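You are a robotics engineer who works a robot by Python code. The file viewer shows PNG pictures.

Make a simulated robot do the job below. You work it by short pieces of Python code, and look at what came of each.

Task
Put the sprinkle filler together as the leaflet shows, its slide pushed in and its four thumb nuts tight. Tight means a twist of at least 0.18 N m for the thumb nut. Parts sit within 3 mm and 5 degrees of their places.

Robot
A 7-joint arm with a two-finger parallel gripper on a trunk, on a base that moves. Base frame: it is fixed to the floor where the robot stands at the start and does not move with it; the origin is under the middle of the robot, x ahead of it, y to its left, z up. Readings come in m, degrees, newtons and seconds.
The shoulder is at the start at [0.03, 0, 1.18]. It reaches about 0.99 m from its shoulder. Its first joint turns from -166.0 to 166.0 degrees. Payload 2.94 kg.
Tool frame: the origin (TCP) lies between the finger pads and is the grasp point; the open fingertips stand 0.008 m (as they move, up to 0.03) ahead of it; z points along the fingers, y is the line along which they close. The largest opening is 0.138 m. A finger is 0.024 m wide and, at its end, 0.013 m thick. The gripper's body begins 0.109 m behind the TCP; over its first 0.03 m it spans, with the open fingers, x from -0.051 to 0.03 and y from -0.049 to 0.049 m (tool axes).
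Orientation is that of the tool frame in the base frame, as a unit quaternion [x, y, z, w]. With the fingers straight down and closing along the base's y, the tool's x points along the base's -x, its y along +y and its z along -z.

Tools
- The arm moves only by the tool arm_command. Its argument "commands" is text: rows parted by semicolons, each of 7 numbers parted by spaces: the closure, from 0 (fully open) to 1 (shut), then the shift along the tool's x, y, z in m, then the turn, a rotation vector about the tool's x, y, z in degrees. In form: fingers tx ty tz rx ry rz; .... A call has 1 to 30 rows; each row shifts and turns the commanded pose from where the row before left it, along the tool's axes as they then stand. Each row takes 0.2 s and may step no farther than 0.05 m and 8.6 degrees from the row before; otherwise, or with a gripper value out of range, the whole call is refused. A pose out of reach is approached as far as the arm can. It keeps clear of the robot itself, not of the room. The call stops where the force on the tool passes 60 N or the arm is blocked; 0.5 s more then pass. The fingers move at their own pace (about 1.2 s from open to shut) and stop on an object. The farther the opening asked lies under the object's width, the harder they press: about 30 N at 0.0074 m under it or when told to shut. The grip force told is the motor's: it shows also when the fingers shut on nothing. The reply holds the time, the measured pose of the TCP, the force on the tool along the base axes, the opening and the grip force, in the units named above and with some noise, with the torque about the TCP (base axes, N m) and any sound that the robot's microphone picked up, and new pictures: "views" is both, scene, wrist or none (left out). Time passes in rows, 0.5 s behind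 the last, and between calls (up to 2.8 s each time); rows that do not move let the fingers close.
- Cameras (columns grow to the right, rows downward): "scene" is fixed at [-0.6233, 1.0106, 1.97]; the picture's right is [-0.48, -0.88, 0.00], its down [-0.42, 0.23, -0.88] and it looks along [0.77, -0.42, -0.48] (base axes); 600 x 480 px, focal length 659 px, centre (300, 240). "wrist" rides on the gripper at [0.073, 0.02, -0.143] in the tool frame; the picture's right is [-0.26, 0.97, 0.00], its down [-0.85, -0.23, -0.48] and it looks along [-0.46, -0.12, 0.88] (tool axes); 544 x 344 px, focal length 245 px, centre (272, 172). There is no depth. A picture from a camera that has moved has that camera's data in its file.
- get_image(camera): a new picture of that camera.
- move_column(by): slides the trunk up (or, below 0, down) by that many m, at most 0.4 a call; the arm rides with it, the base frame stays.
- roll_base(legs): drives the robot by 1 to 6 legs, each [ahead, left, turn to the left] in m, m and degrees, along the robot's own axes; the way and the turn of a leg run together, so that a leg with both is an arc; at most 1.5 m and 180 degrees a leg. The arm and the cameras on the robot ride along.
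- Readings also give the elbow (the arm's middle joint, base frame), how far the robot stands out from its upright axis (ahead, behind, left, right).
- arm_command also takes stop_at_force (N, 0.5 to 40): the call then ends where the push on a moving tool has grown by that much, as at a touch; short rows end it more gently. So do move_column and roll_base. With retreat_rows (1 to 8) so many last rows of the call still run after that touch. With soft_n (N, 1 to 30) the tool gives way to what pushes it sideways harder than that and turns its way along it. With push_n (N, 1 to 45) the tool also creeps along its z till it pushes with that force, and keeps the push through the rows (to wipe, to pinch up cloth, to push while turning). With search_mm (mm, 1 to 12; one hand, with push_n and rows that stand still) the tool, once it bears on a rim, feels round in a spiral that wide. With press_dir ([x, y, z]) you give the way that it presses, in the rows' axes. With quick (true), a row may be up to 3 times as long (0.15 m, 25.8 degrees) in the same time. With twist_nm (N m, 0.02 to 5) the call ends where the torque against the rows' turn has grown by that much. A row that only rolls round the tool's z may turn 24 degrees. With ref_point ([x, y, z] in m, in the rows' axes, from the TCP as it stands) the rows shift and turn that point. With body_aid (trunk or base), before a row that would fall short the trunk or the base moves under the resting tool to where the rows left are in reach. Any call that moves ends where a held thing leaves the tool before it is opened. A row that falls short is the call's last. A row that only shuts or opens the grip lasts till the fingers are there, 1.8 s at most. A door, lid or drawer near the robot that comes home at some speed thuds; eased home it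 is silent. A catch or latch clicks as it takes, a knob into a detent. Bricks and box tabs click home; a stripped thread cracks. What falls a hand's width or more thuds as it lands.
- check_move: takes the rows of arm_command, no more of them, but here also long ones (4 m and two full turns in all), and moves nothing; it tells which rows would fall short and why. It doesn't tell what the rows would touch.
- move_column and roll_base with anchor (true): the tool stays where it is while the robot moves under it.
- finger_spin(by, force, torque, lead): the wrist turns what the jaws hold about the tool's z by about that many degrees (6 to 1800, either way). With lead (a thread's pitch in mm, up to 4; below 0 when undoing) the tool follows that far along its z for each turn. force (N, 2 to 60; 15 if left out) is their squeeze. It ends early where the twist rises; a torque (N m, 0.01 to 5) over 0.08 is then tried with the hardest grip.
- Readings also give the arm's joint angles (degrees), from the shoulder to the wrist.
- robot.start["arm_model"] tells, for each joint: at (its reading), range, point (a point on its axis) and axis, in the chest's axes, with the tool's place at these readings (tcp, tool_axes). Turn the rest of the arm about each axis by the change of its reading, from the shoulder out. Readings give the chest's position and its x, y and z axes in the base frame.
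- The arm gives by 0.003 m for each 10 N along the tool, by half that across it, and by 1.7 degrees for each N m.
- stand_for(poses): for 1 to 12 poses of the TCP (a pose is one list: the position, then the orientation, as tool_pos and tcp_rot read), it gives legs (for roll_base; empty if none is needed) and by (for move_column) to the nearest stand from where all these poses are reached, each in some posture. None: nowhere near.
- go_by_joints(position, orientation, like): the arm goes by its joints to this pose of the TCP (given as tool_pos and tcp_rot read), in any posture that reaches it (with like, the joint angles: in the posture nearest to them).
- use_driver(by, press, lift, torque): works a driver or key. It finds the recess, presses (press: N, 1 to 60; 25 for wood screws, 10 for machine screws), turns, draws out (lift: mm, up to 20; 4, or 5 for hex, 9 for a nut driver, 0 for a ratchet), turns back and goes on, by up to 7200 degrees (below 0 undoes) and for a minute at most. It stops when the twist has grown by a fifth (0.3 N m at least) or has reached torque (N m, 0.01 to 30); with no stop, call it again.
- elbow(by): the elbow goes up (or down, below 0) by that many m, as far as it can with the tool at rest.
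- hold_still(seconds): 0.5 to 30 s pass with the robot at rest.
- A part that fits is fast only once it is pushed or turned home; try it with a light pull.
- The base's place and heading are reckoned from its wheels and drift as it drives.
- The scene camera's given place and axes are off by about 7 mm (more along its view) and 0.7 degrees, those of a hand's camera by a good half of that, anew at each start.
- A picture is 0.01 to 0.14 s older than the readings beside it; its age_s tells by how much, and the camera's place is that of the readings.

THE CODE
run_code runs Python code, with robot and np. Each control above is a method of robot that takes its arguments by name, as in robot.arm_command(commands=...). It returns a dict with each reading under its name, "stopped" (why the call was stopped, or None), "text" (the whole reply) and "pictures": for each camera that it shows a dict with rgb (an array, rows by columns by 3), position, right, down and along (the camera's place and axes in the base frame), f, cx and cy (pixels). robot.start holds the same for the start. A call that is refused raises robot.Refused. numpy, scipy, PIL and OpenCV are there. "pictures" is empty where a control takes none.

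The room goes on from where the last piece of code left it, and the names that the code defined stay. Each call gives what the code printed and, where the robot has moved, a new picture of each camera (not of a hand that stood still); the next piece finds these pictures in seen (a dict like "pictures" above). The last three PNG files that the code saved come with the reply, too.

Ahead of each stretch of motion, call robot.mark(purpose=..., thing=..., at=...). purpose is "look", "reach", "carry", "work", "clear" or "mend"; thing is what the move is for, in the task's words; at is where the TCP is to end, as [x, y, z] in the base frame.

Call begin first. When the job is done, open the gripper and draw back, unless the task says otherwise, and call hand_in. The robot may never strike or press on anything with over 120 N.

Request:
begin()

```text
The code runs in /workdir/runs/start0.
clock: 0.0
tool_pos: [0.4345, -0.0118, 1.1462]
tcp_rot: [0.0, 1.0, 0.0, -0.001]
ft_force: [0.0, 0.2, 0.1]
wrist_torque: [0.02, -0.02, 0.04]
opening: 0.1382
gripper_force: 0.1
joint angles: [17.0, 6.5, 16.5, 108.6, -2.0, 65.2, 0.2]
elbow: [0.1025, -0.012, 1.5359]
trunk travel left (down, up): [-0.4, 0.054]
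robot x, y, heading: [0.0023, 0.0014, -0.5]
stands out: [0.486, 0.283, 0.283, 0.283]
chest position: [0.0003, 0.0004, 1.1805]
chest axes: [[1.0, 0.0, 0.0], [0.0, 1.0, 0.0], [0.0, 0.0, 1.0]]
at 0 s; pictures: scene, wrist
```

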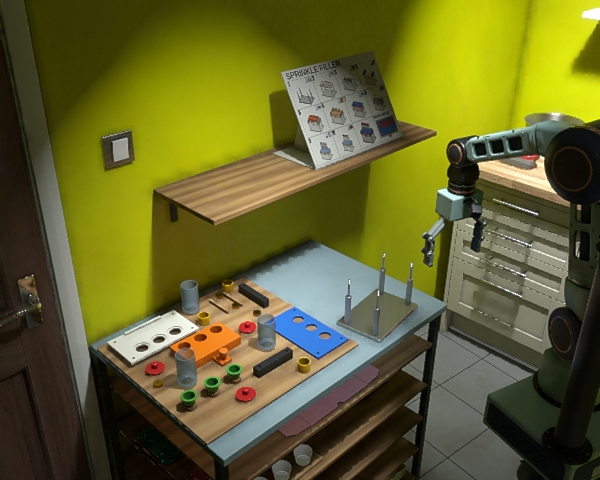

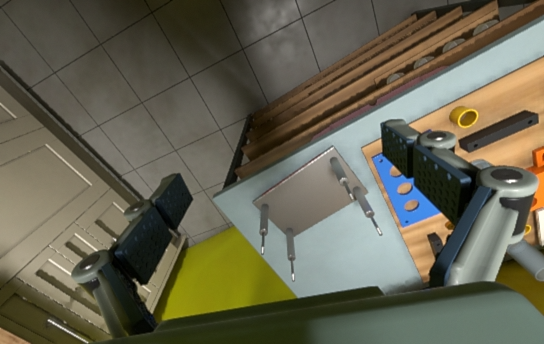

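```python
from PIL import Image
import cv2
print(robot.start.keys())
for k,v in robot.start.items():
    if k not in('pictures',): print(k, v)
P=robot.start['pictures']
for k in P: print(k,{a:b for a,b in P[k].items() if a!='rgb'})
s=P['scene']['rgb']
def crop(img,x0,y0,x1,y1,sc,name):
    im=Image.fromarray(img[y0:y1,x0:x1]).resize(((x1-x0)*sc,(y1-y0)*sc),Image.LANCZOS); im.save(name)
crop(s,270,40,420,180,7,'a.png')
crop(s,90,240,450,450,4,'b.png')
```

```text
dict_keys(['stopped', 'text', 'clock', 'tool_pos', 'tcp_rot', 'ft_force', 'wrist_torque', 'opening', 'gripper_force', 'joint angles', 'elbow', 'trunk travel left (down, up)', 'robot x, y, heading', 'stands out', 'chest position', 'chest axes', 'pictures', 'arm_model'])
stopped None
text clock: 0.0
tool_pos: [0.4345, -0.0118, 1.1462]
tcp_rot: [0.0, 1.0, 0.0, -0.001]
ft_force: [0.0, 0.2, 0.1]
wrist_torque: [0.02, -0.02, 0.04]
opening: 0.1382
gripper_force: 0.1
joint angles: [17.0, 6.5, 16.5, 108.6, -2.0, 65.2, 0.2]
elbow: [0.1025, -0.012, 1.5359]
trunk travel left (down, up): [-0.4, 0.054]
robot x, y, heading: [0.0023, 0.0014, -0.5]
stands out: [0.486, 0.283, 0.283, 0.283]
chest position: [0.0003, 0.0004, 1.1805]
chest axes: [[1.0, 0.0, 0.0], [0.0, 1.0, 0.0], [0.0, 0.0, 1.0]]
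clock 0.0
tool_pos [0.4345, -0.0118, 1.1462]
tcp_rot [0.0, 1.0, 0.0, -0.001]
ft_force [0.0, 0.2, 0.1]
wrist_torque [0.02, -0.02, 0.04]
opening 0.1382
gripper_force 0.1
joint angles [17.0, 6.5, 16.5, 108.6, -2.0, 65.2, 0.2]
elbow [0.1025, -0.012, 1.5359]
trunk travel left (down, up) [-0.4, 0.054]
robot x, y, heading [0.0023, 0.0014, -0.5]
stands out [0.486, 0.283, 0.283, 0.283]
chest position [0.0003, 0.0004, 1.1805]
chest axes [[1.0, 0.0, 0.0], [0.0, 1.0, 0.0], [0.0, 0.0, 1.0]]
arm_model {'at': [16.98, 6.46, 16.46, 108.63, -2.02, 65.19, 0.23], 'range': [[-164.0, 164.0], [-84.0, 118.0], [-147.0, 147.0], [2.0, 147.0], [-164.0, 164.0], [-115.0, 115.0], [-172.0, 172.0]], 'point': [[0.03, 0.0, -0.14], [0.03, 0.0, 0.0], [0.0416, -0.0035, 0.1073], [0.1027, -0.0121, 0.354], [0.2188, -0.0128, 0.338], [0.4348, -0.012, 0.2382], [0.4348, -0.012, 0.1682]], 'axis': [[0.0, 0.0, -1.0], [0.2921, 0.9564, 0.0], [0.1076, -0.0329, 0.9937], [0.0109, 0.9994, 0.0319], [0.9077, 0.0035, -0.4197], [-0.0039, 1.0, -0.0002], [0.0, -0.0002, -1.0]], 'slides': [False, False, False, False, False, False, False], 'tcp': [0.4348, -0.012, -0.0338], 'tool_axes': [[-1.0, 0.0, 0.0], [0.0, 1.0, -0.0002], [0.0, -0.0002, -1.0]]}
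scene {'position': array([-0.6233,  1.0106,  1.97  ]), 'right': array([-0.4831, -0.8756,  0.    ]), 'down': array([-0.4225,  0.2331, -0.8759]), 'along': array([ 0.7669, -0.4231, -0.4825]), 'f': 659.4, 'cx': 300.0, 'cy': 240.0, 'age_s': 0.07}
wrist {'position': array([0.3621, 0.0072, 1.2888]), 'right': array([2.618e-01, 9.651e-01, 2.000e-04]), 'down': array([ 0.8486, -0.2304,  0.4762]), 'along': array([ 0.4597, -0.1244, -0.8793]), 'f': 245.0, 'cx': 272.0, 'cy': 172.0, 'age_s': 0.047}
at 0 s; pictures: a.png, b.png
```

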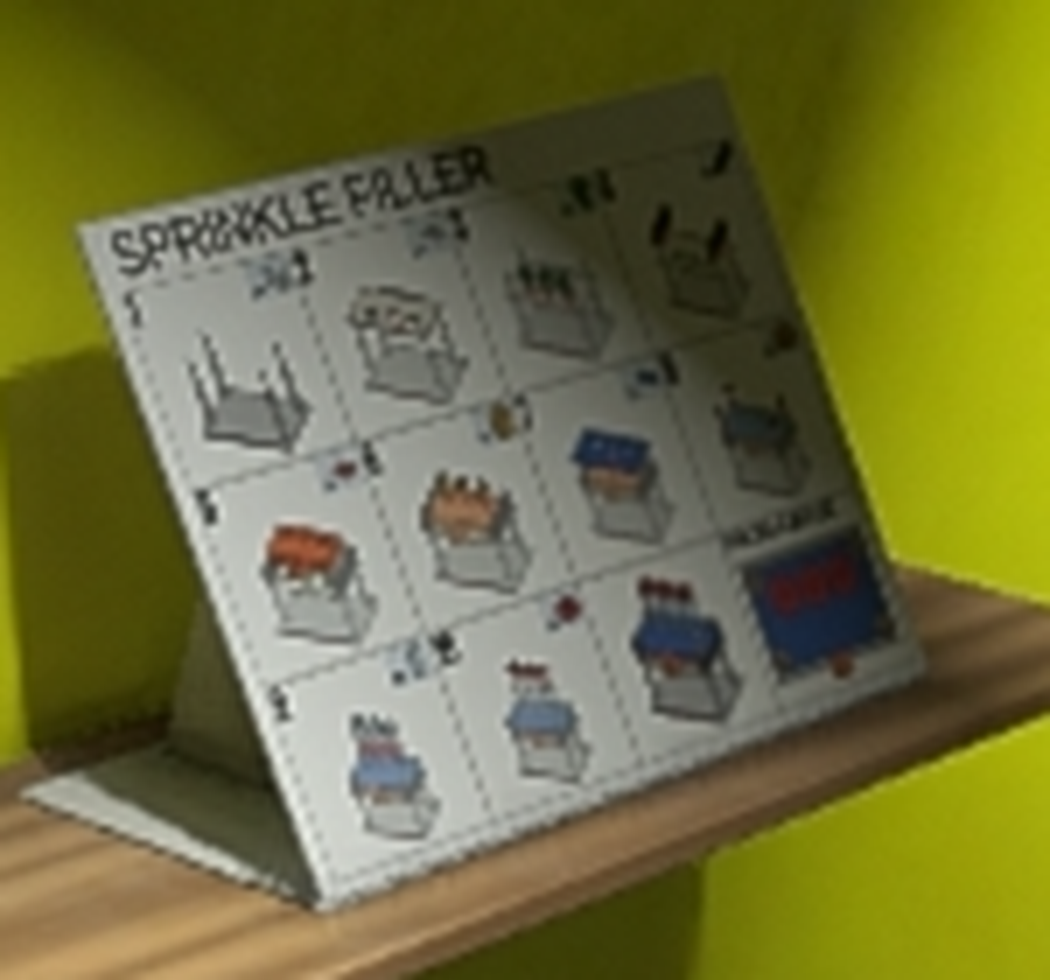

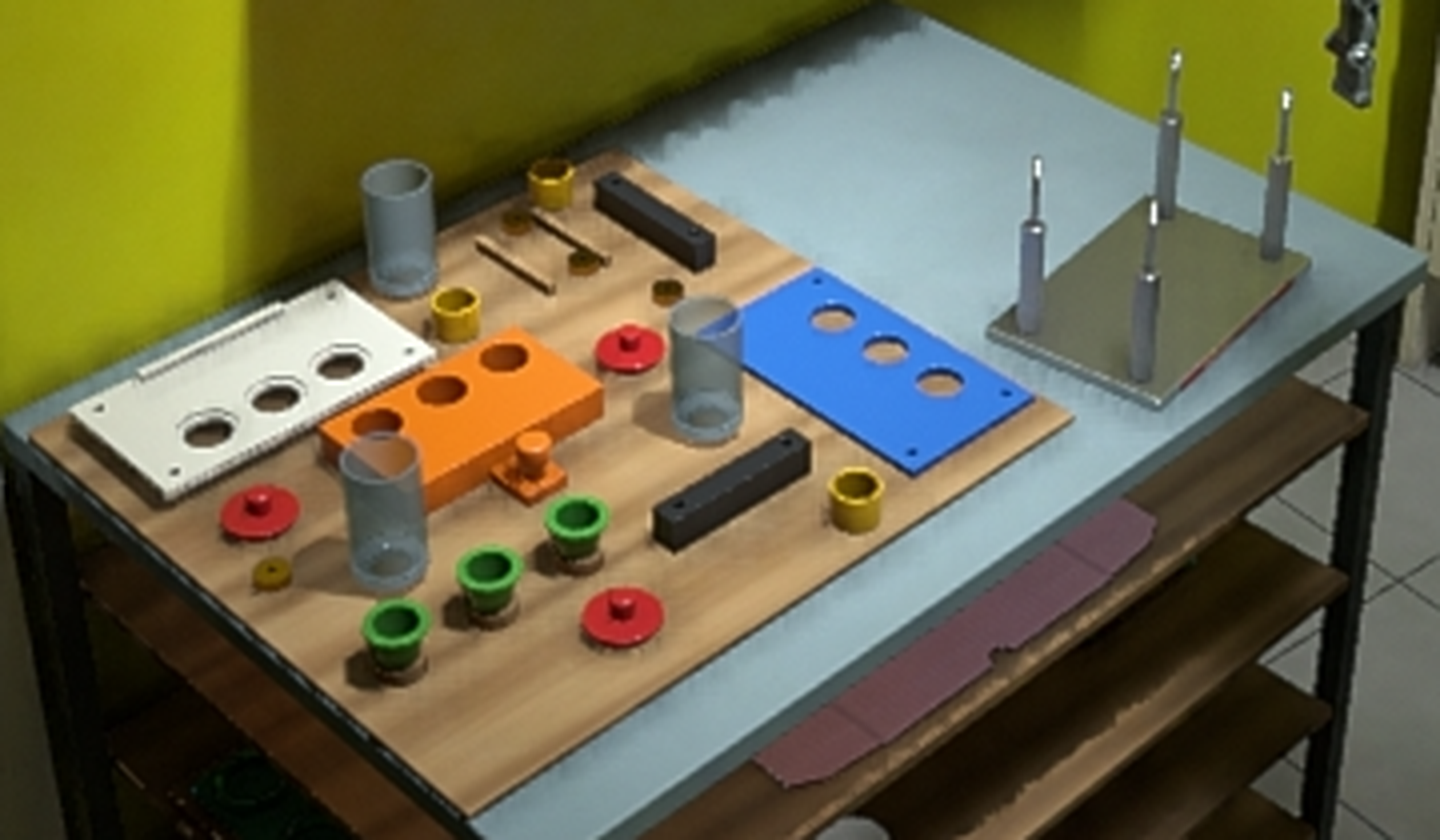

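```python
import time
def grab(cam,n=8):
    ims=[];
    for i in range(n):
        r=robot.get_image(camera=cam)
        p=r['pictures'][cam]; ims.append(p['rgb'].astype(np.float32))
    p=dict(p); p['rgb']=np.clip(np.mean(ims,0)+.5,0,255).astype(np.uint8)
    return p
r=robot.get_image(camera='scene'); print(r['text'])
S0=grab('scene',12); W0=grab('wrist',12)
print(robot.get_image(camera='scene')['text'])
crop(S0['rgb'],270,40,420,180,7,'a.png')
crop(S0['rgb'],90,240,450,450,4,'b.png')
crop(W0['rgb'],200,60,544,320,4,'c.png')
```

```text
taken
taken
at 0 s; pictures: a.png, b.png, c.png
```

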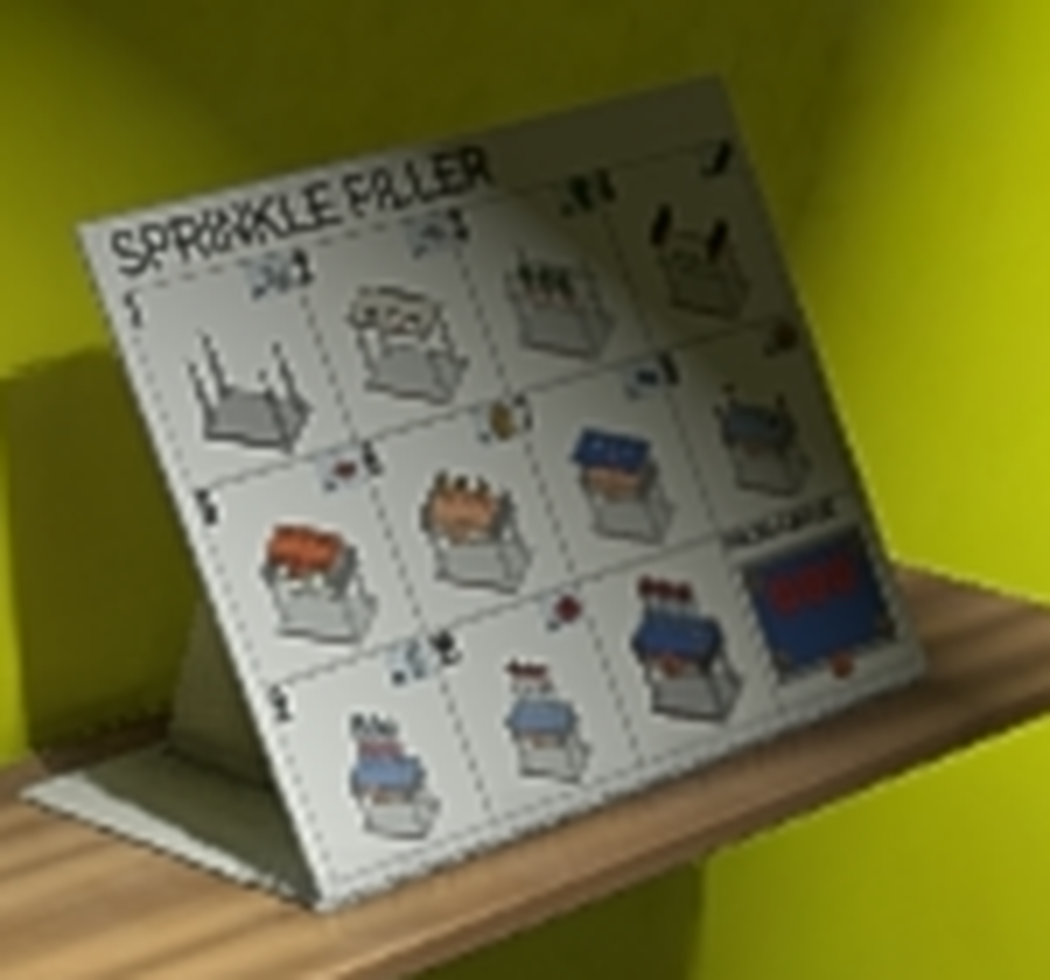

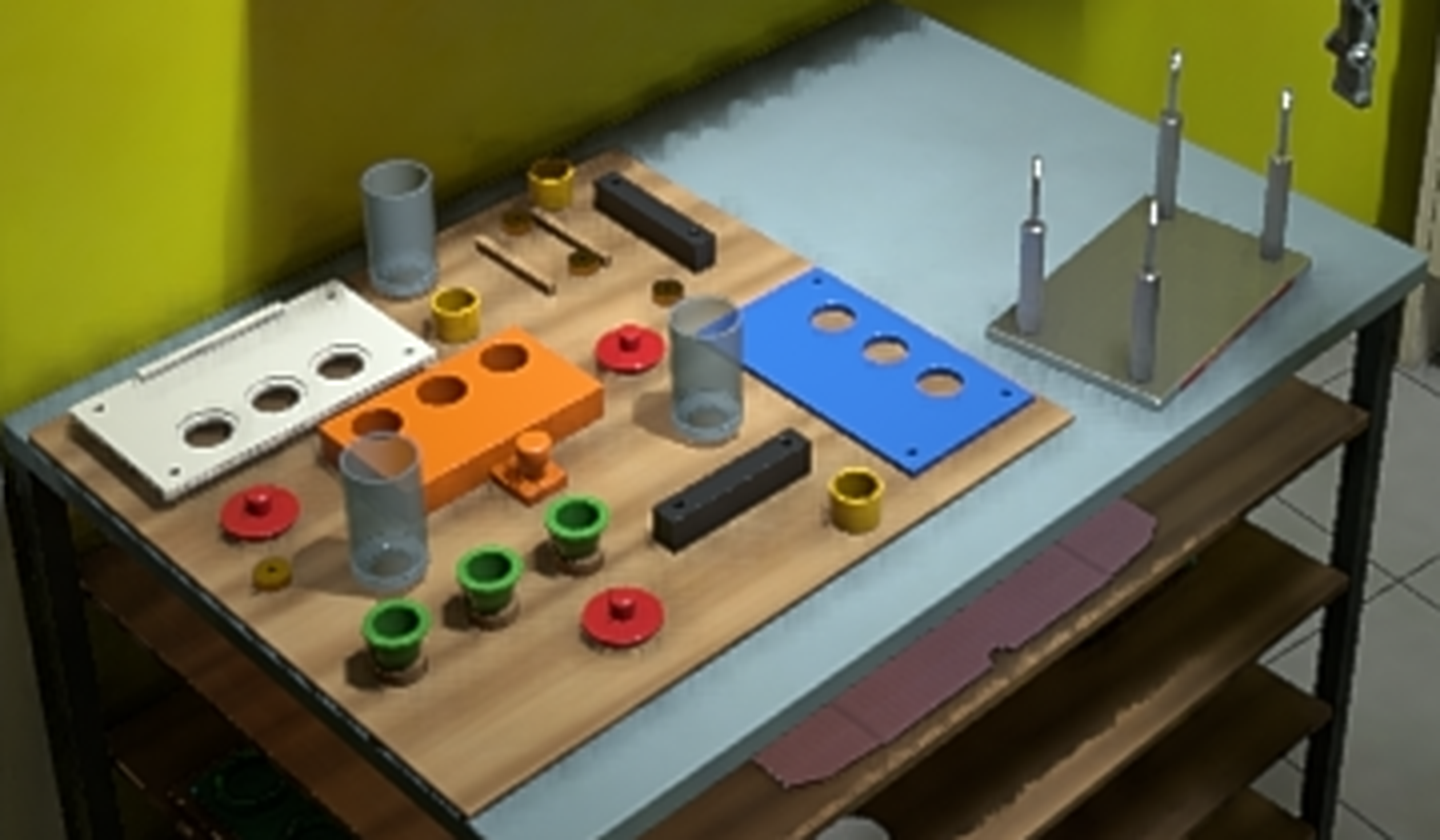

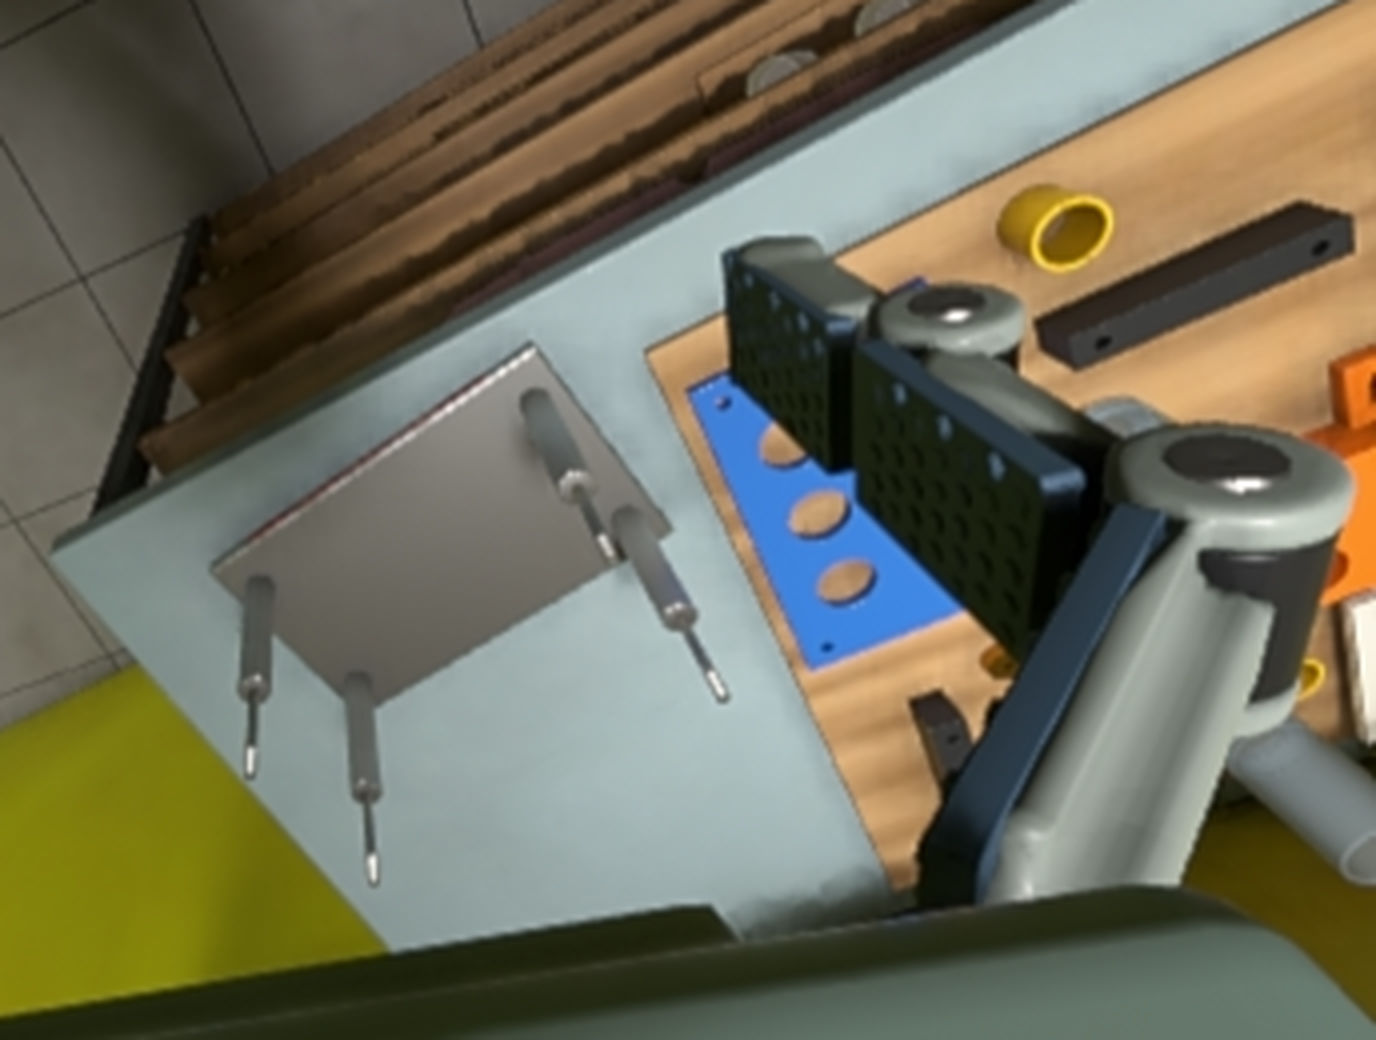

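```python
from scipy.spatial.transform import Rotation as Rot
np.set_printoptions(precision=4,suppress=True,linewidth=150)
def ray(p,u,v):
    d=p['along']+p['right']*(u-p['cx'])/p['f']+p['down']*(v-p['cy'])/p['f']
    return np.array(p['position'],float),d/np.linalg.norm(d)
def tri(obs):
    A=np.zeros((3,3));b=np.zeros(3);rs=[]
    for p,u,v in obs:
        o,d=ray(p,u,v);M=np.eye(3)-np.outer(d,d);A+=M;b+=M@o;rs.append((o,M))
    x=np.linalg.solve(A,b)
    return x,[round(float(np.linalg.norm(M@(x-o))),4) for o,M in rs]
def onz(p,u,v,z):
    o,d=ray(p,u,v);return o+d*(z-o[2])/d[2]
def proj(p,X):
    d=np.asarray(X,float)-p['position'];z=d@p['along']
    return np.stack([p['cx']+p['f']*(d@p['right'])/z,p['cy']+p['f']*(d@p['down'])/z],-1)
sb=lambda u,v:(S0,90+u/4,240+v/4)
wc=lambda u,v:(W0,200+u/4,60+v/4)
for n,a,b in [('D tip',(1286,90),(250,777)),('C tip',(1175,50),(373,884)),('A tip',(1037,157),(724,700)),('B tip',(1154,202),(610,560)),
   ('D sh',(1279,160),(254,688)),('C sh',(1170,116),(366,790)),('A sh',(1033,224),(679,613)),('B sh',(1149,277),(575,485)),
   ('plate cB',(1158,402),(533,345)),('plate cD',(1311,260),(211,570)),('plate cA',(987,329),(671,527)),
   ('table corner',(1428,256),(54,545)),('board corner',(1075,417),(645,352)),('blue c',(1036,397),(688,390)),('blue c2',(818,266),(812,668)),('yellow',(856,486),(1072,230)),('bar h1',(790,440),(1103,343)),('bar h2',(678,504),(1321,247))]:
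    print(n,*tri([sb(*a),wc(*b)]))
```

```text
D tip [ 0.7026 -0.1033  0.9563] [0.0008, 0.0008]
C tip [ 0.7907 -0.064   0.9572] [0.0008, 0.0008]
A tip [0.7086 0.1143 0.9599] [0.0008, 0.0008]
B tip [0.62   0.0741 0.9594] [0.0011, 0.0011]
D sh [ 0.7036 -0.1036  0.894 ] [0.0005, 0.0005]
C sh [ 0.7888 -0.0627  0.8988] [0.0013, 0.0013]
A sh [0.7069 0.1154 0.9024] [0.0022, 0.0022]
B sh [0.62   0.075  0.8976] [0.0002, 0.0002]
plate cB [0.5889 0.081  0.809 ] [0.0017, 0.0017]
plate cD [ 0.6825 -0.1271  0.8071] [0.0004, 0.0004]
plate cA [0.7238 0.1416 0.8084] [0.0013, 0.0013]
table corner [ 0.6416 -0.2103  0.8075] [0.0015, 0.0015]
board corner [0.6101 0.1385 0.8035] [0.0007, 0.0007]
blue c [0.6342 0.1564 0.8117] [0.0006, 0.0006]
blue c2 [0.8495 0.2167 0.8141] [0.0012, 0.0012]
yellow [0.5851 0.3307 0.8342] [0.0013, 0.0013]
bar h1 [0.6471 0.3484 0.8376] [0.0004, 0.0004]
bar h2 [0.6238 0.444  0.8362] [0.0013, 0.0013]
at 0 s; pictures: none, as the robot has not moved
```

```python
for n,(u,v) in dict(t_near_r=(447,304),t_far_r=(313,240),t_far_l=(90,346),t_near_l=(222,463)).items(): print(n,onz(S0,u,v,0.802))
fr=onz(S0,313,240,.802);fl=onz(S0,90,346,.802)
e=(fl-fr);e/=np.linalg.norm(e);nrm=np.array([e[1],-e[0],0]);print(e,nrm,np.degrees(np.arctan2(nrm[1],nrm[0])))
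def onplane(p,u,v,X0,n):
    o,d=ray(p,u,v);return o+d*((X0-o)@n)/(d@n)
for off in (0.0,0.03,0.06):
    X=onplane(S0,154,189,fr+nrm*off,nrm);print('shelf back left',off,X)
    z=X[2]
    for n,(u,v) in dict(sfl=(215,221),sfr=(437,132),lbl=(316,170),lbr=(402,136)).items(): print('  ',n,onz(S0,u,v,z))
    bl=onz(S0,316,170,z);br=onz(S0,402,136,z);ee=(br-bl)/np.linalg.norm(br-bl)
    print('  tl',onplane(S0,281,72,bl,ee),'tr',onplane(S0,373,51,br,ee))
Image.fromarray(S0['rgb']).resize((1500,1200),Image.LANCZOS).save('a.png')
```

```text
t_near_r [ 0.649  -0.2154  0.802 ]
t_far_r [ 1.2101 -0.0554  0.802 ]
t_far_l [0.9748 0.8105 0.802 ]
t_near_l [0.3984 0.6496 0.802 ]
[-0.2622  0.965  -0.    ] [0.965  0.2622 0.    ] 15.201031912117905
shelf back left 0.0 [1.044  0.5558 1.2072]
   sfl [0.7803 0.4819 1.2072]
   sfr [ 1.032  -0.4366  1.2072]
   lbl [0.9435 0.0919 1.2072]
   lbr [ 1.0576 -0.3081  1.2072]
  tl [1.0838 0.132  1.4717] tr [ 1.1959 -0.2687  1.4655]
shelf back left 0.03 [1.0776 0.5467 1.1918]
   sfl [0.8085 0.4712 1.1918]
   sfr [ 1.0654 -0.4657  1.1918]
   lbl [0.975  0.0734 1.1918]
   lbr [ 1.0915 -0.3347  1.1918]
  tl [1.1182 0.1143 1.4617] tr [ 1.2325 -0.2944  1.4553]
shelf back left 0.06 [1.1112 0.5375 1.1765]
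   sfl [0.8368 0.4606 1.1765]
   sfr [ 1.0987 -0.4948  1.1765]
   lbl [1.0066 0.0549 1.1765]
   lbr [ 1.1253 -0.3613  1.1765]
  tl [1.1526 0.0966 1.4516] tr [ 1.2692 -0.3202  1.4451]
at 0 s; pictures: a.png
```

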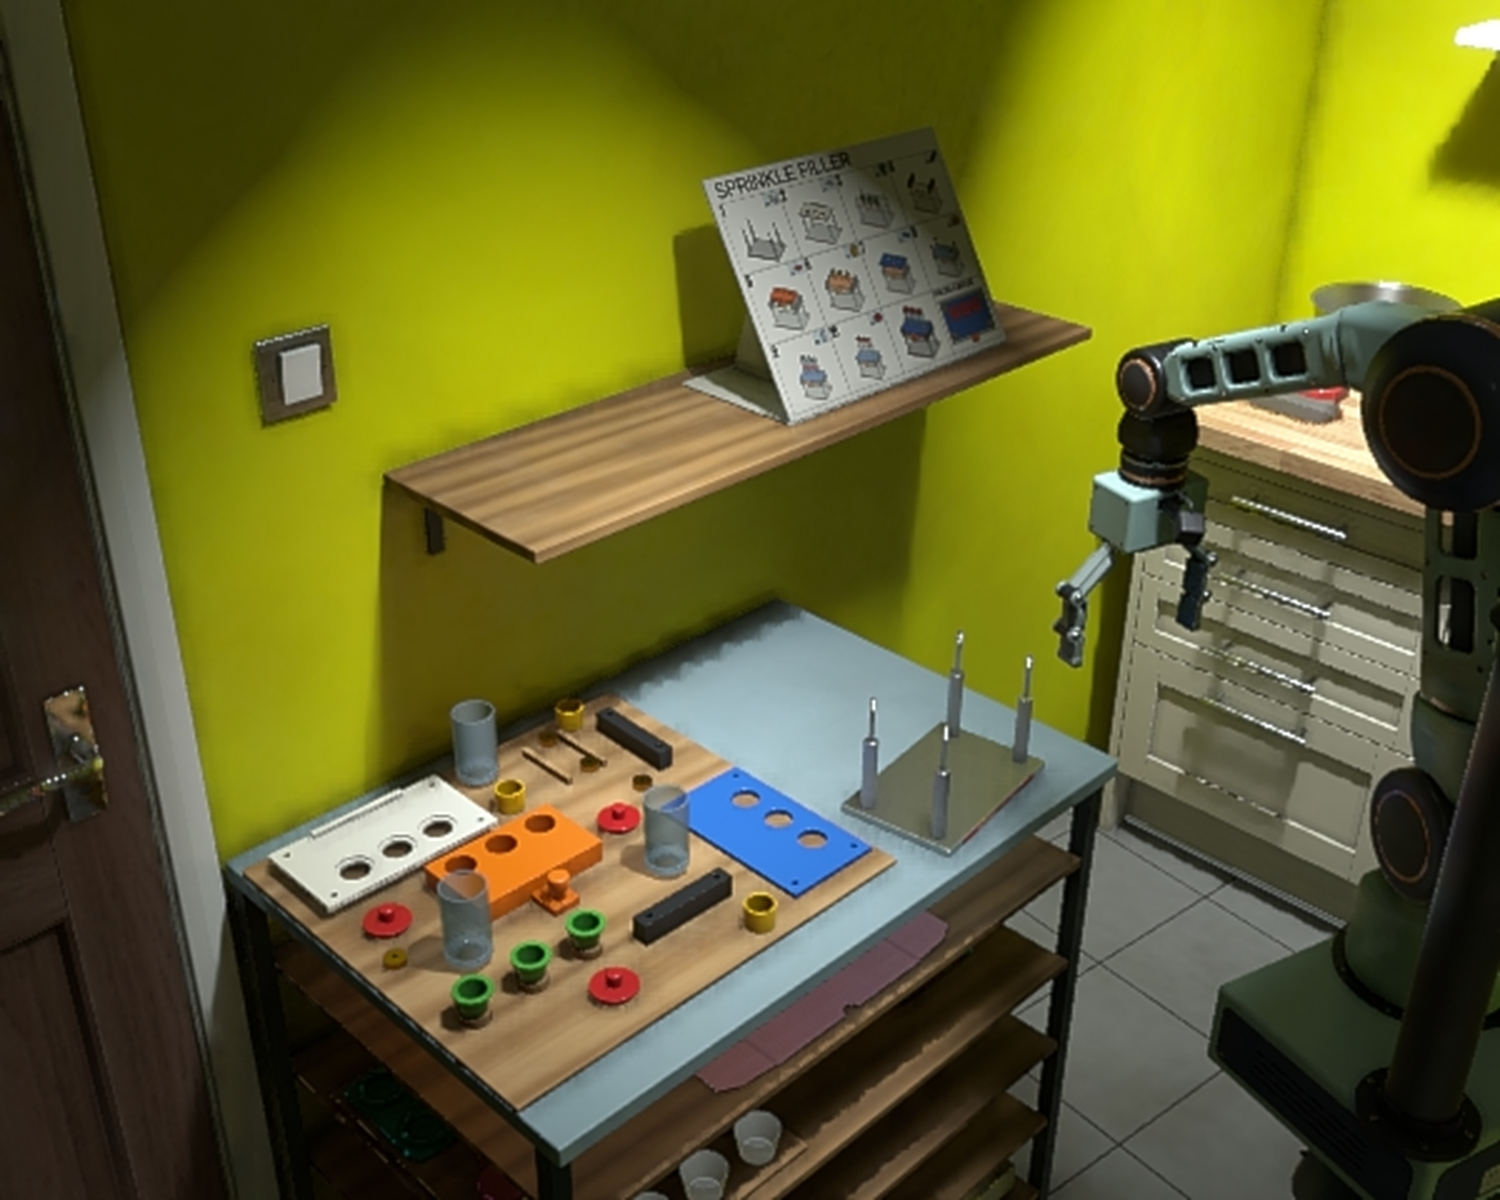

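```python
TH=np.radians(15.8)
Rt=Rot.from_euler('z',TH).as_matrix()
def T2B(x,y,z): return Rt@np.array([x,y,z])
def B2T(X): return Rt.T@np.array(X)
pts=dict(t_near_r=(447,304,.802),t_far_r=(313,240,.802),t_far_l=(90,346,.802),t_near_l=(222,463,.802))
for n,(u,v,z) in pts.items(): print(n,B2T(onz(S0,u,v,z)))
L=dict(w_h1=(333,293,.83),w_h2=(409,351,.83),w_h3=(175,471,.83),w_h4=(99,408,.83),w_m=(276,395,.83),
 o_h1=(504,355,.838),o_h2=(441,389,.838),o_h3=(377,423,.838),o_knob=(533,440,.84),
 g1=(576,513,.845),g2=(490,564,.845),g3=(397,619,.845),y1=(856,486,.834),y2=(455,300,.834),y3=(551,170,.834),
 bar1a=(790,440,.836),bar1b=(678,504,.836),bar2a=(614,184,.836),bar2b=(694,233,.836),
 b1=(817,281,.812),b2=(1006,393,.812),b3=(912,452,.812),
 n1=(272,569,.815),n2=(668,288,.815),n3=(584,259,.815),n4=(516,217,.815),
 t1=(403,278,.808),t2=(708,421,.808),t3=(389,566,.808),r1=(630,332,.83),r2=(258,494,.83),r3=(622,597,.83),
 s1a=(477,239,.81),s1b=(554,289,.81),s2a=(533,210,.81),s2b=(610,258,.81))
for n,(u,v,z) in L.items():
    X=onz(*sb(u,v),z);print(n,X,B2T(X))
def ortho(p,z,x0,x1,y0,y1,res,R=Rt):
    # picture: up = +X table, left = +Y table
    xs=np.arange(x1,x0,-res);ys=np.arange(y1,y0,-res)
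    Y,X=np.meshgrid(ys,xs);Pn=np.stack([X,Y,np.full_like(X,z)],-1)@R.T
    uv=proj(p,Pn).astype(np.float32)-0.5
    return cv2.remap(p['rgb'],uv[...,0],uv[...,1],cv2.INTER_CUBIC)
Image.fromarray(ortho(S0,.808,.5,1.2,-.42,.56,.0007)).save('a.png')
print(B2T([0.70,0.005,0]))
```

```text
t_near_r [ 0.5659 -0.3839  0.802 ]
t_far_r [ 1.1493 -0.3828  0.802 ]
t_far_l [1.1587 0.5145 0.802 ]
t_near_l [0.5602 0.5166 0.802 ]
w_h1 [0.9749 0.5605 0.83  ] [1.0907 0.2739 0.83  ]
w_h2 [0.8793 0.5368 0.83  ] [0.9922 0.2771 0.83  ]
w_h3 [0.8278 0.7238 0.83  ] [0.9936 0.4711 0.83  ]
w_h4 [0.9212 0.7504 0.83  ] [1.0907 0.4712 0.83  ]
w_m [0.8757 0.6373 0.83  ] [1.0161 0.3748 0.83  ]
o_h1 [0.8315 0.4823 0.838 ] [0.9314 0.2377 0.838 ]
o_h2 [0.8159 0.5363 0.838 ] [0.9311 0.2939 0.838 ]
o_h3 [0.8012 0.589  0.838 ] [0.9313 0.3486 0.838 ]
o_knob [0.7297 0.5031 0.84  ] [0.8391 0.2855 0.84  ]
g1 [0.6399 0.5107 0.845 ] [0.7548 0.3171 0.845 ]
g2 [0.6207 0.5788 0.845 ] [0.7549 0.3879 0.845 ]
g3 [0.6012 0.6487 0.845 ] [0.7551 0.4605 0.845 ]
y1 [0.5872 0.3305 0.834 ] [0.655  0.1582 0.834 ]
y2 [0.9171 0.4861 0.834 ] [1.0148 0.218  0.834 ]
y3 [1.0473 0.3527 0.834 ] [1.1038 0.0542 0.834 ]
bar1a [0.6495 0.3474 0.836 ] [0.7196 0.1575 0.836 ]
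bar1b [0.6258 0.4439 0.836 ] [0.723  0.2567 0.836 ]
bar2a [1.0014 0.3184 0.836 ] [1.0502 0.0337 0.836 ]
bar2b [0.9086 0.2935 0.836 ] [0.9542 0.035  0.836 ]
b1 [0.8369 0.225  0.812 ] [ 0.8666 -0.0114  0.812 ]
b2 [0.6491 0.1729 0.812 ] [ 0.6716 -0.0104  0.812 ]
b3 [0.6239 0.2655 0.812 ] [0.6726 0.0856 0.812 ]
n1 [0.7181 0.6937 0.815 ] [0.8798 0.4719 0.815 ]
n2 [0.8796 0.3303 0.815 ] [0.9363 0.0783 0.815 ]
n3 [0.9457 0.3702 0.815 ] [1.0108 0.0987 0.815 ]
n4 [1.0251 0.3934 0.815 ] [1.0935 0.0994 0.815 ]
t1 [0.9988 0.4982 0.808 ] [1.0967 0.2075 0.808 ]
t2 [0.7279 0.3719 0.808 ] [0.8017 0.1596 0.808 ]
t3 [0.6919 0.6235 0.808 ] [0.8355 0.4115 0.808 ]
r1 [0.8233 0.3874 0.83  ] [0.8977 0.1486 0.83  ]
r2 [0.7773 0.6822 0.83  ] [0.9337 0.4448 0.83  ]
r3 [0.5677 0.5116 0.83  ] [0.6855 0.3377 0.83  ]
s1a [1.0182 0.4295 0.81  ] [1.0967 0.136  0.81  ]
s1b [0.9268 0.4038 0.81  ] [1.0017 0.1362 0.81  ]
s2a [1.0351 0.3749 0.81  ] [1.098  0.0789 0.81  ]
s2b [0.944  0.3492 0.81  ] [1.0035 0.079  0.81  ]
[ 0.6749 -0.1858  0.    ]
at 0 s; pictures: a.png
```

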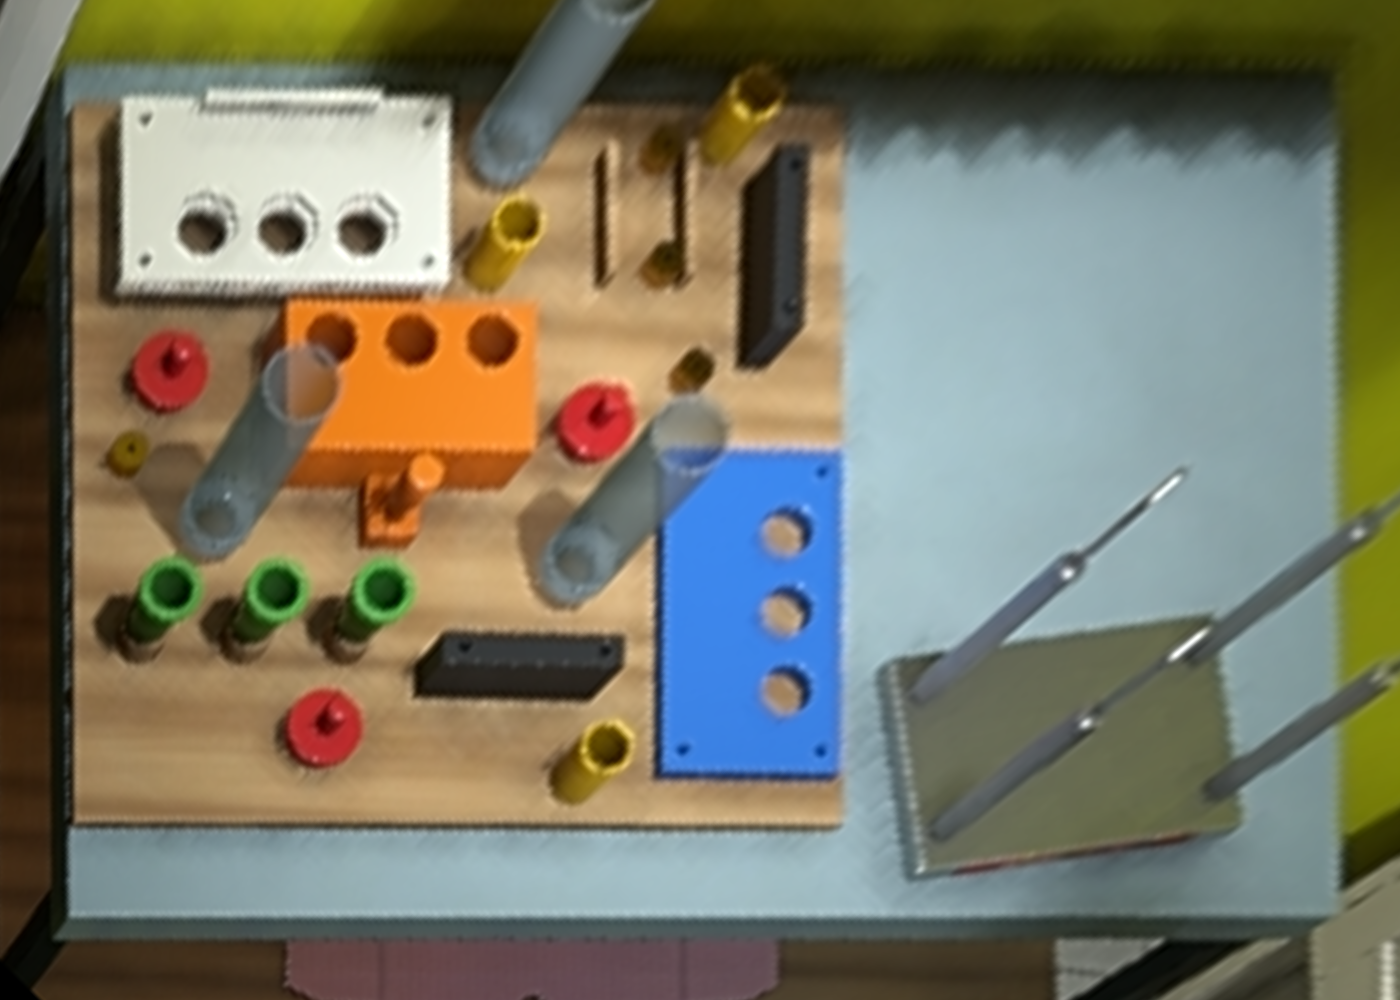

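```python
AM=robot.start['arm_model']
q0=np.array(AM['at']);AX=np.array(AM['axis'],float);AX/=np.linalg.norm(AX,axis=1)[:,None];PT=np.array(AM['point'],float);RNG=np.array(AM['range'])
def fk(q,full=False):
    R=np.eye(3);t=np.zeros(3);ps=[]
    for i in range(7):
        ps.append(R@PT[i]+t)
        Ri=Rot.from_rotvec(AX[i]*np.radians(q[i]-q0[i])).as_matrix()
        ti=PT[i]-Ri@PT[i]
        t=R@ti+t;R=R@Ri
    p=R@np.array(AM['tcp'])+t;Rr=R@np.array(AM['tool_axes']).T
    return (p,Rr,np.array(ps)) if full else (p,Rr)
print(fk(q0))
RD=np.array([[-1,0,0],[0,1,0],[0,0,-1.]])
def Rz(d): return Rot.from_euler('z',d,degrees=True).as_matrix()
def Ry(d): return Rot.from_euler('y',d,degrees=True).as_matrix()
def Rx(d): return Rot.from_euler('x',d,degrees=True).as_matrix()
def tool(yaw,tilt=0):  # yaw in base frame; tilt>0: fingers point ahead
    return Rz(yaw)@Ry(-tilt)@RD
def pose7(p,R): return [float(v) for v in p]+[float(v) for v in Rot.from_matrix(R).as_quat()]
for nm,ps in dict(white90=[pose7(T2B(1.05,.375,.825),tool(15.8+90))],whitem90=[pose7(T2B(1.05,.375,.825),tool(15.8-90))],
    n4=[pose7(T2B(1.093,.1,.82),tool(15.8))],n3=[pose7(T2B(1.01,.1,.82),tool(15.8))],wh=[pose7(T2B(1.0,.375,.82),tool(15.8))],
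    n4t=[pose7(T2B(1.093,.1,.82),tool(15.8,30))]).items():
    r=robot.stand_for(poses=ps);print(nm,r['text'])
src=np.float32([[78,222],[722,72],[928,672],[322,910]])/7+np.float32([270,40])-.5
H=cv2.getPerspectiveTransform(np.float32([[0,0],[1260,0],[1260,891],[0,891]]),src)
im=cv2.warpPerspective(S0['rgb'],H,(1260,891),flags=cv2.INTER_CUBIC|cv2.WARP_INVERSE_MAP).astype(np.float32)
bg=cv2.GaussianBlur(cv2.dilate(im,np.ones((61,61))),(0,0),25)
Image.fromarray(np.clip(im/bg*240,0,255).astype(np.uint8)).save('a.png')
```

```text
(array([ 0.4348, -0.012 , -0.0338]), array([[-1.    ,  0.    ,  0.    ],
       [ 0.    ,  1.    , -0.0002],
       [ 0.    , -0.0002, -1.    ]]))
white90 legs: [[0.45, 0.975, 0.0]]
by: 0.0
whitem90 legs: [[0.45, 0.975, 0.0]]
by: 0.0
n4 legs: None
by: None
n3 legs: None
by: None
wh legs: [[0.45, 0.975, 0.0]]
by: 0.0
n4t legs: [[0.225, 0.225, 0.0]]
by: -0.1
at 0 s; pictures: scene, wrist, a.png
```

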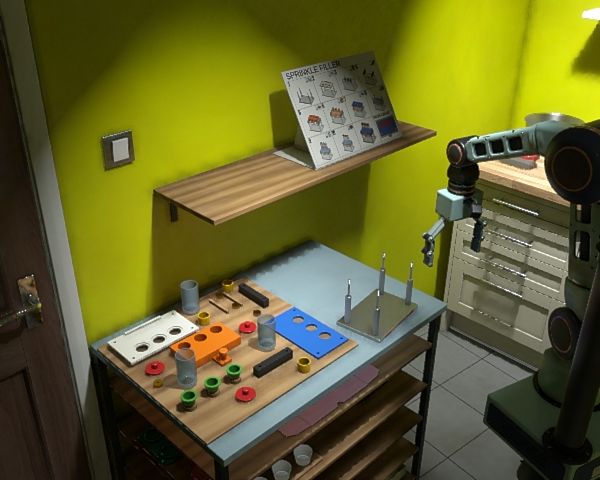

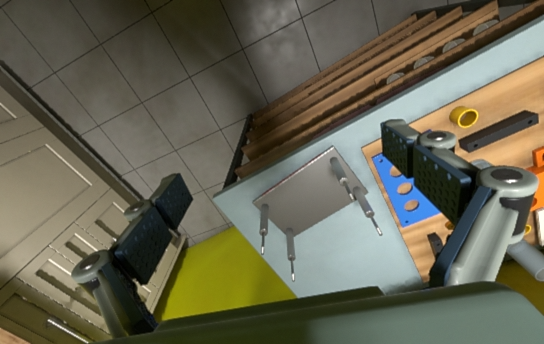

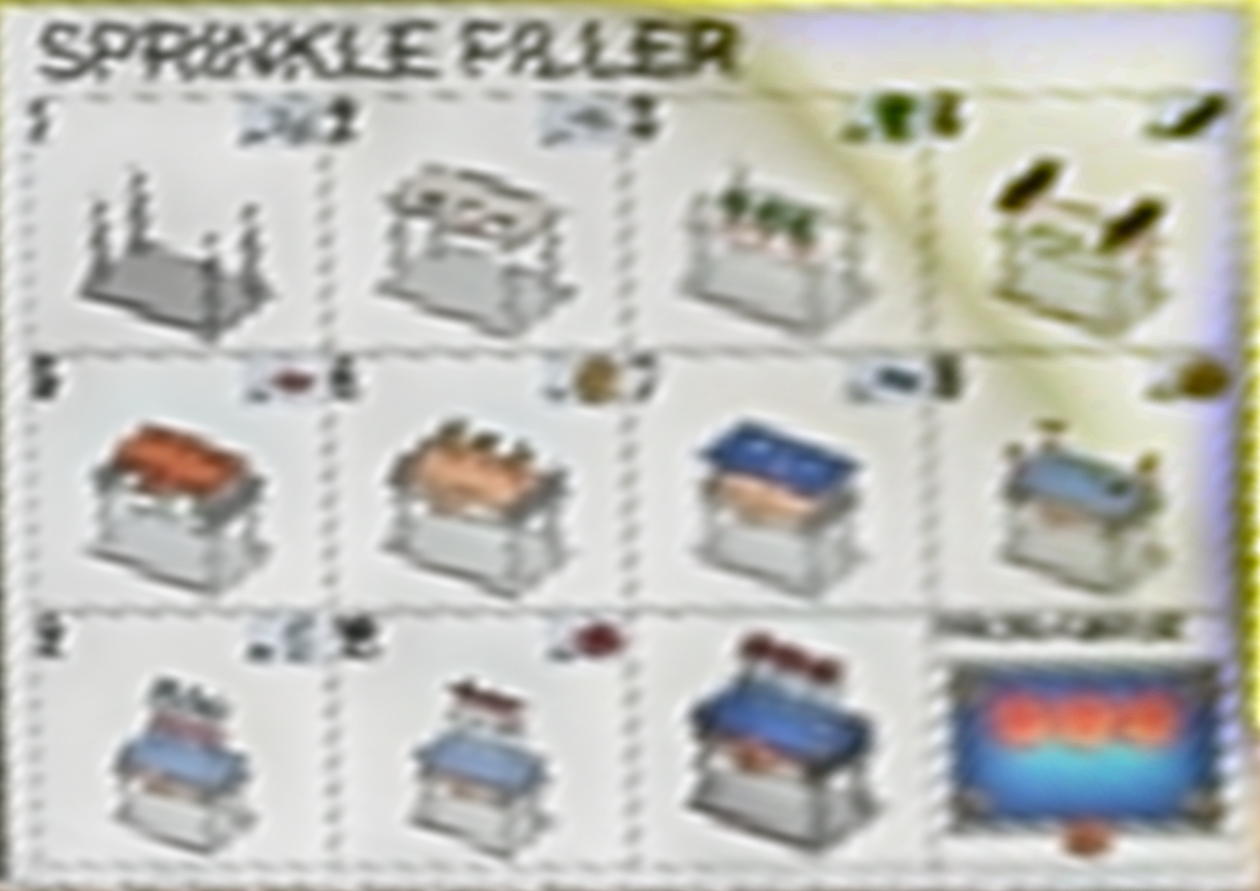

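```python
im=Image.fromarray((np.clip((S0['rgb'][280:480,380:600]/255.)**0.55,0,1)*255).astype(np.uint8)).resize((1320,1200),Image.LANCZOS);im.save('a.png')
for z in (0.15,0.2,0.25,0.3,0.35,0.4,.45,.5):
    print(z,onz(S0,488,394,z),onz(S0,484,422,z),onz(S0,537,373,z))
print(proj(S0,[[0,0,.3],[0,0,.4],[0,0,.5],[0,0,.6],[0,0,.7]]))
```

```text
0.15 [ 0.7819 -0.6273  0.15  ] [ 0.6721 -0.5049  0.15  ] [ 0.7794 -0.8967  0.15  ]
0.2 [ 0.7433 -0.5823  0.2   ] [ 0.6365 -0.4633  0.2   ] [ 0.7409 -0.8443  0.2   ]
0.25 [ 0.7047 -0.5373  0.25  ] [ 0.6009 -0.4217  0.25  ] [ 0.7024 -0.7919  0.25  ]
0.3 [ 0.6661 -0.4923  0.3   ] [ 0.5653 -0.38    0.3   ] [ 0.6638 -0.7395  0.3   ]
0.35 [ 0.6275 -0.4473  0.35  ] [ 0.5297 -0.3384  0.35  ] [ 0.6253 -0.6871  0.35  ]
0.4 [ 0.5889 -0.4023  0.4   ] [ 0.4941 -0.2967  0.4   ] [ 0.5868 -0.6347  0.4   ]
0.45 [ 0.5503 -0.3573  0.45  ] [ 0.4585 -0.2551  0.45  ] [ 0.5482 -0.5823  0.45  ]
0.5 [ 0.5117 -0.3123  0.5   ] [ 0.423  -0.2135  0.5   ] [ 0.5097 -0.5299  0.5   ]
[[524.928  611.3722]
 [531.4536 587.4183]
 [538.3691 562.033 ]
 [545.7106 535.084 ]
 [553.5186 506.4223]]
at 0 s; pictures: a.png
```

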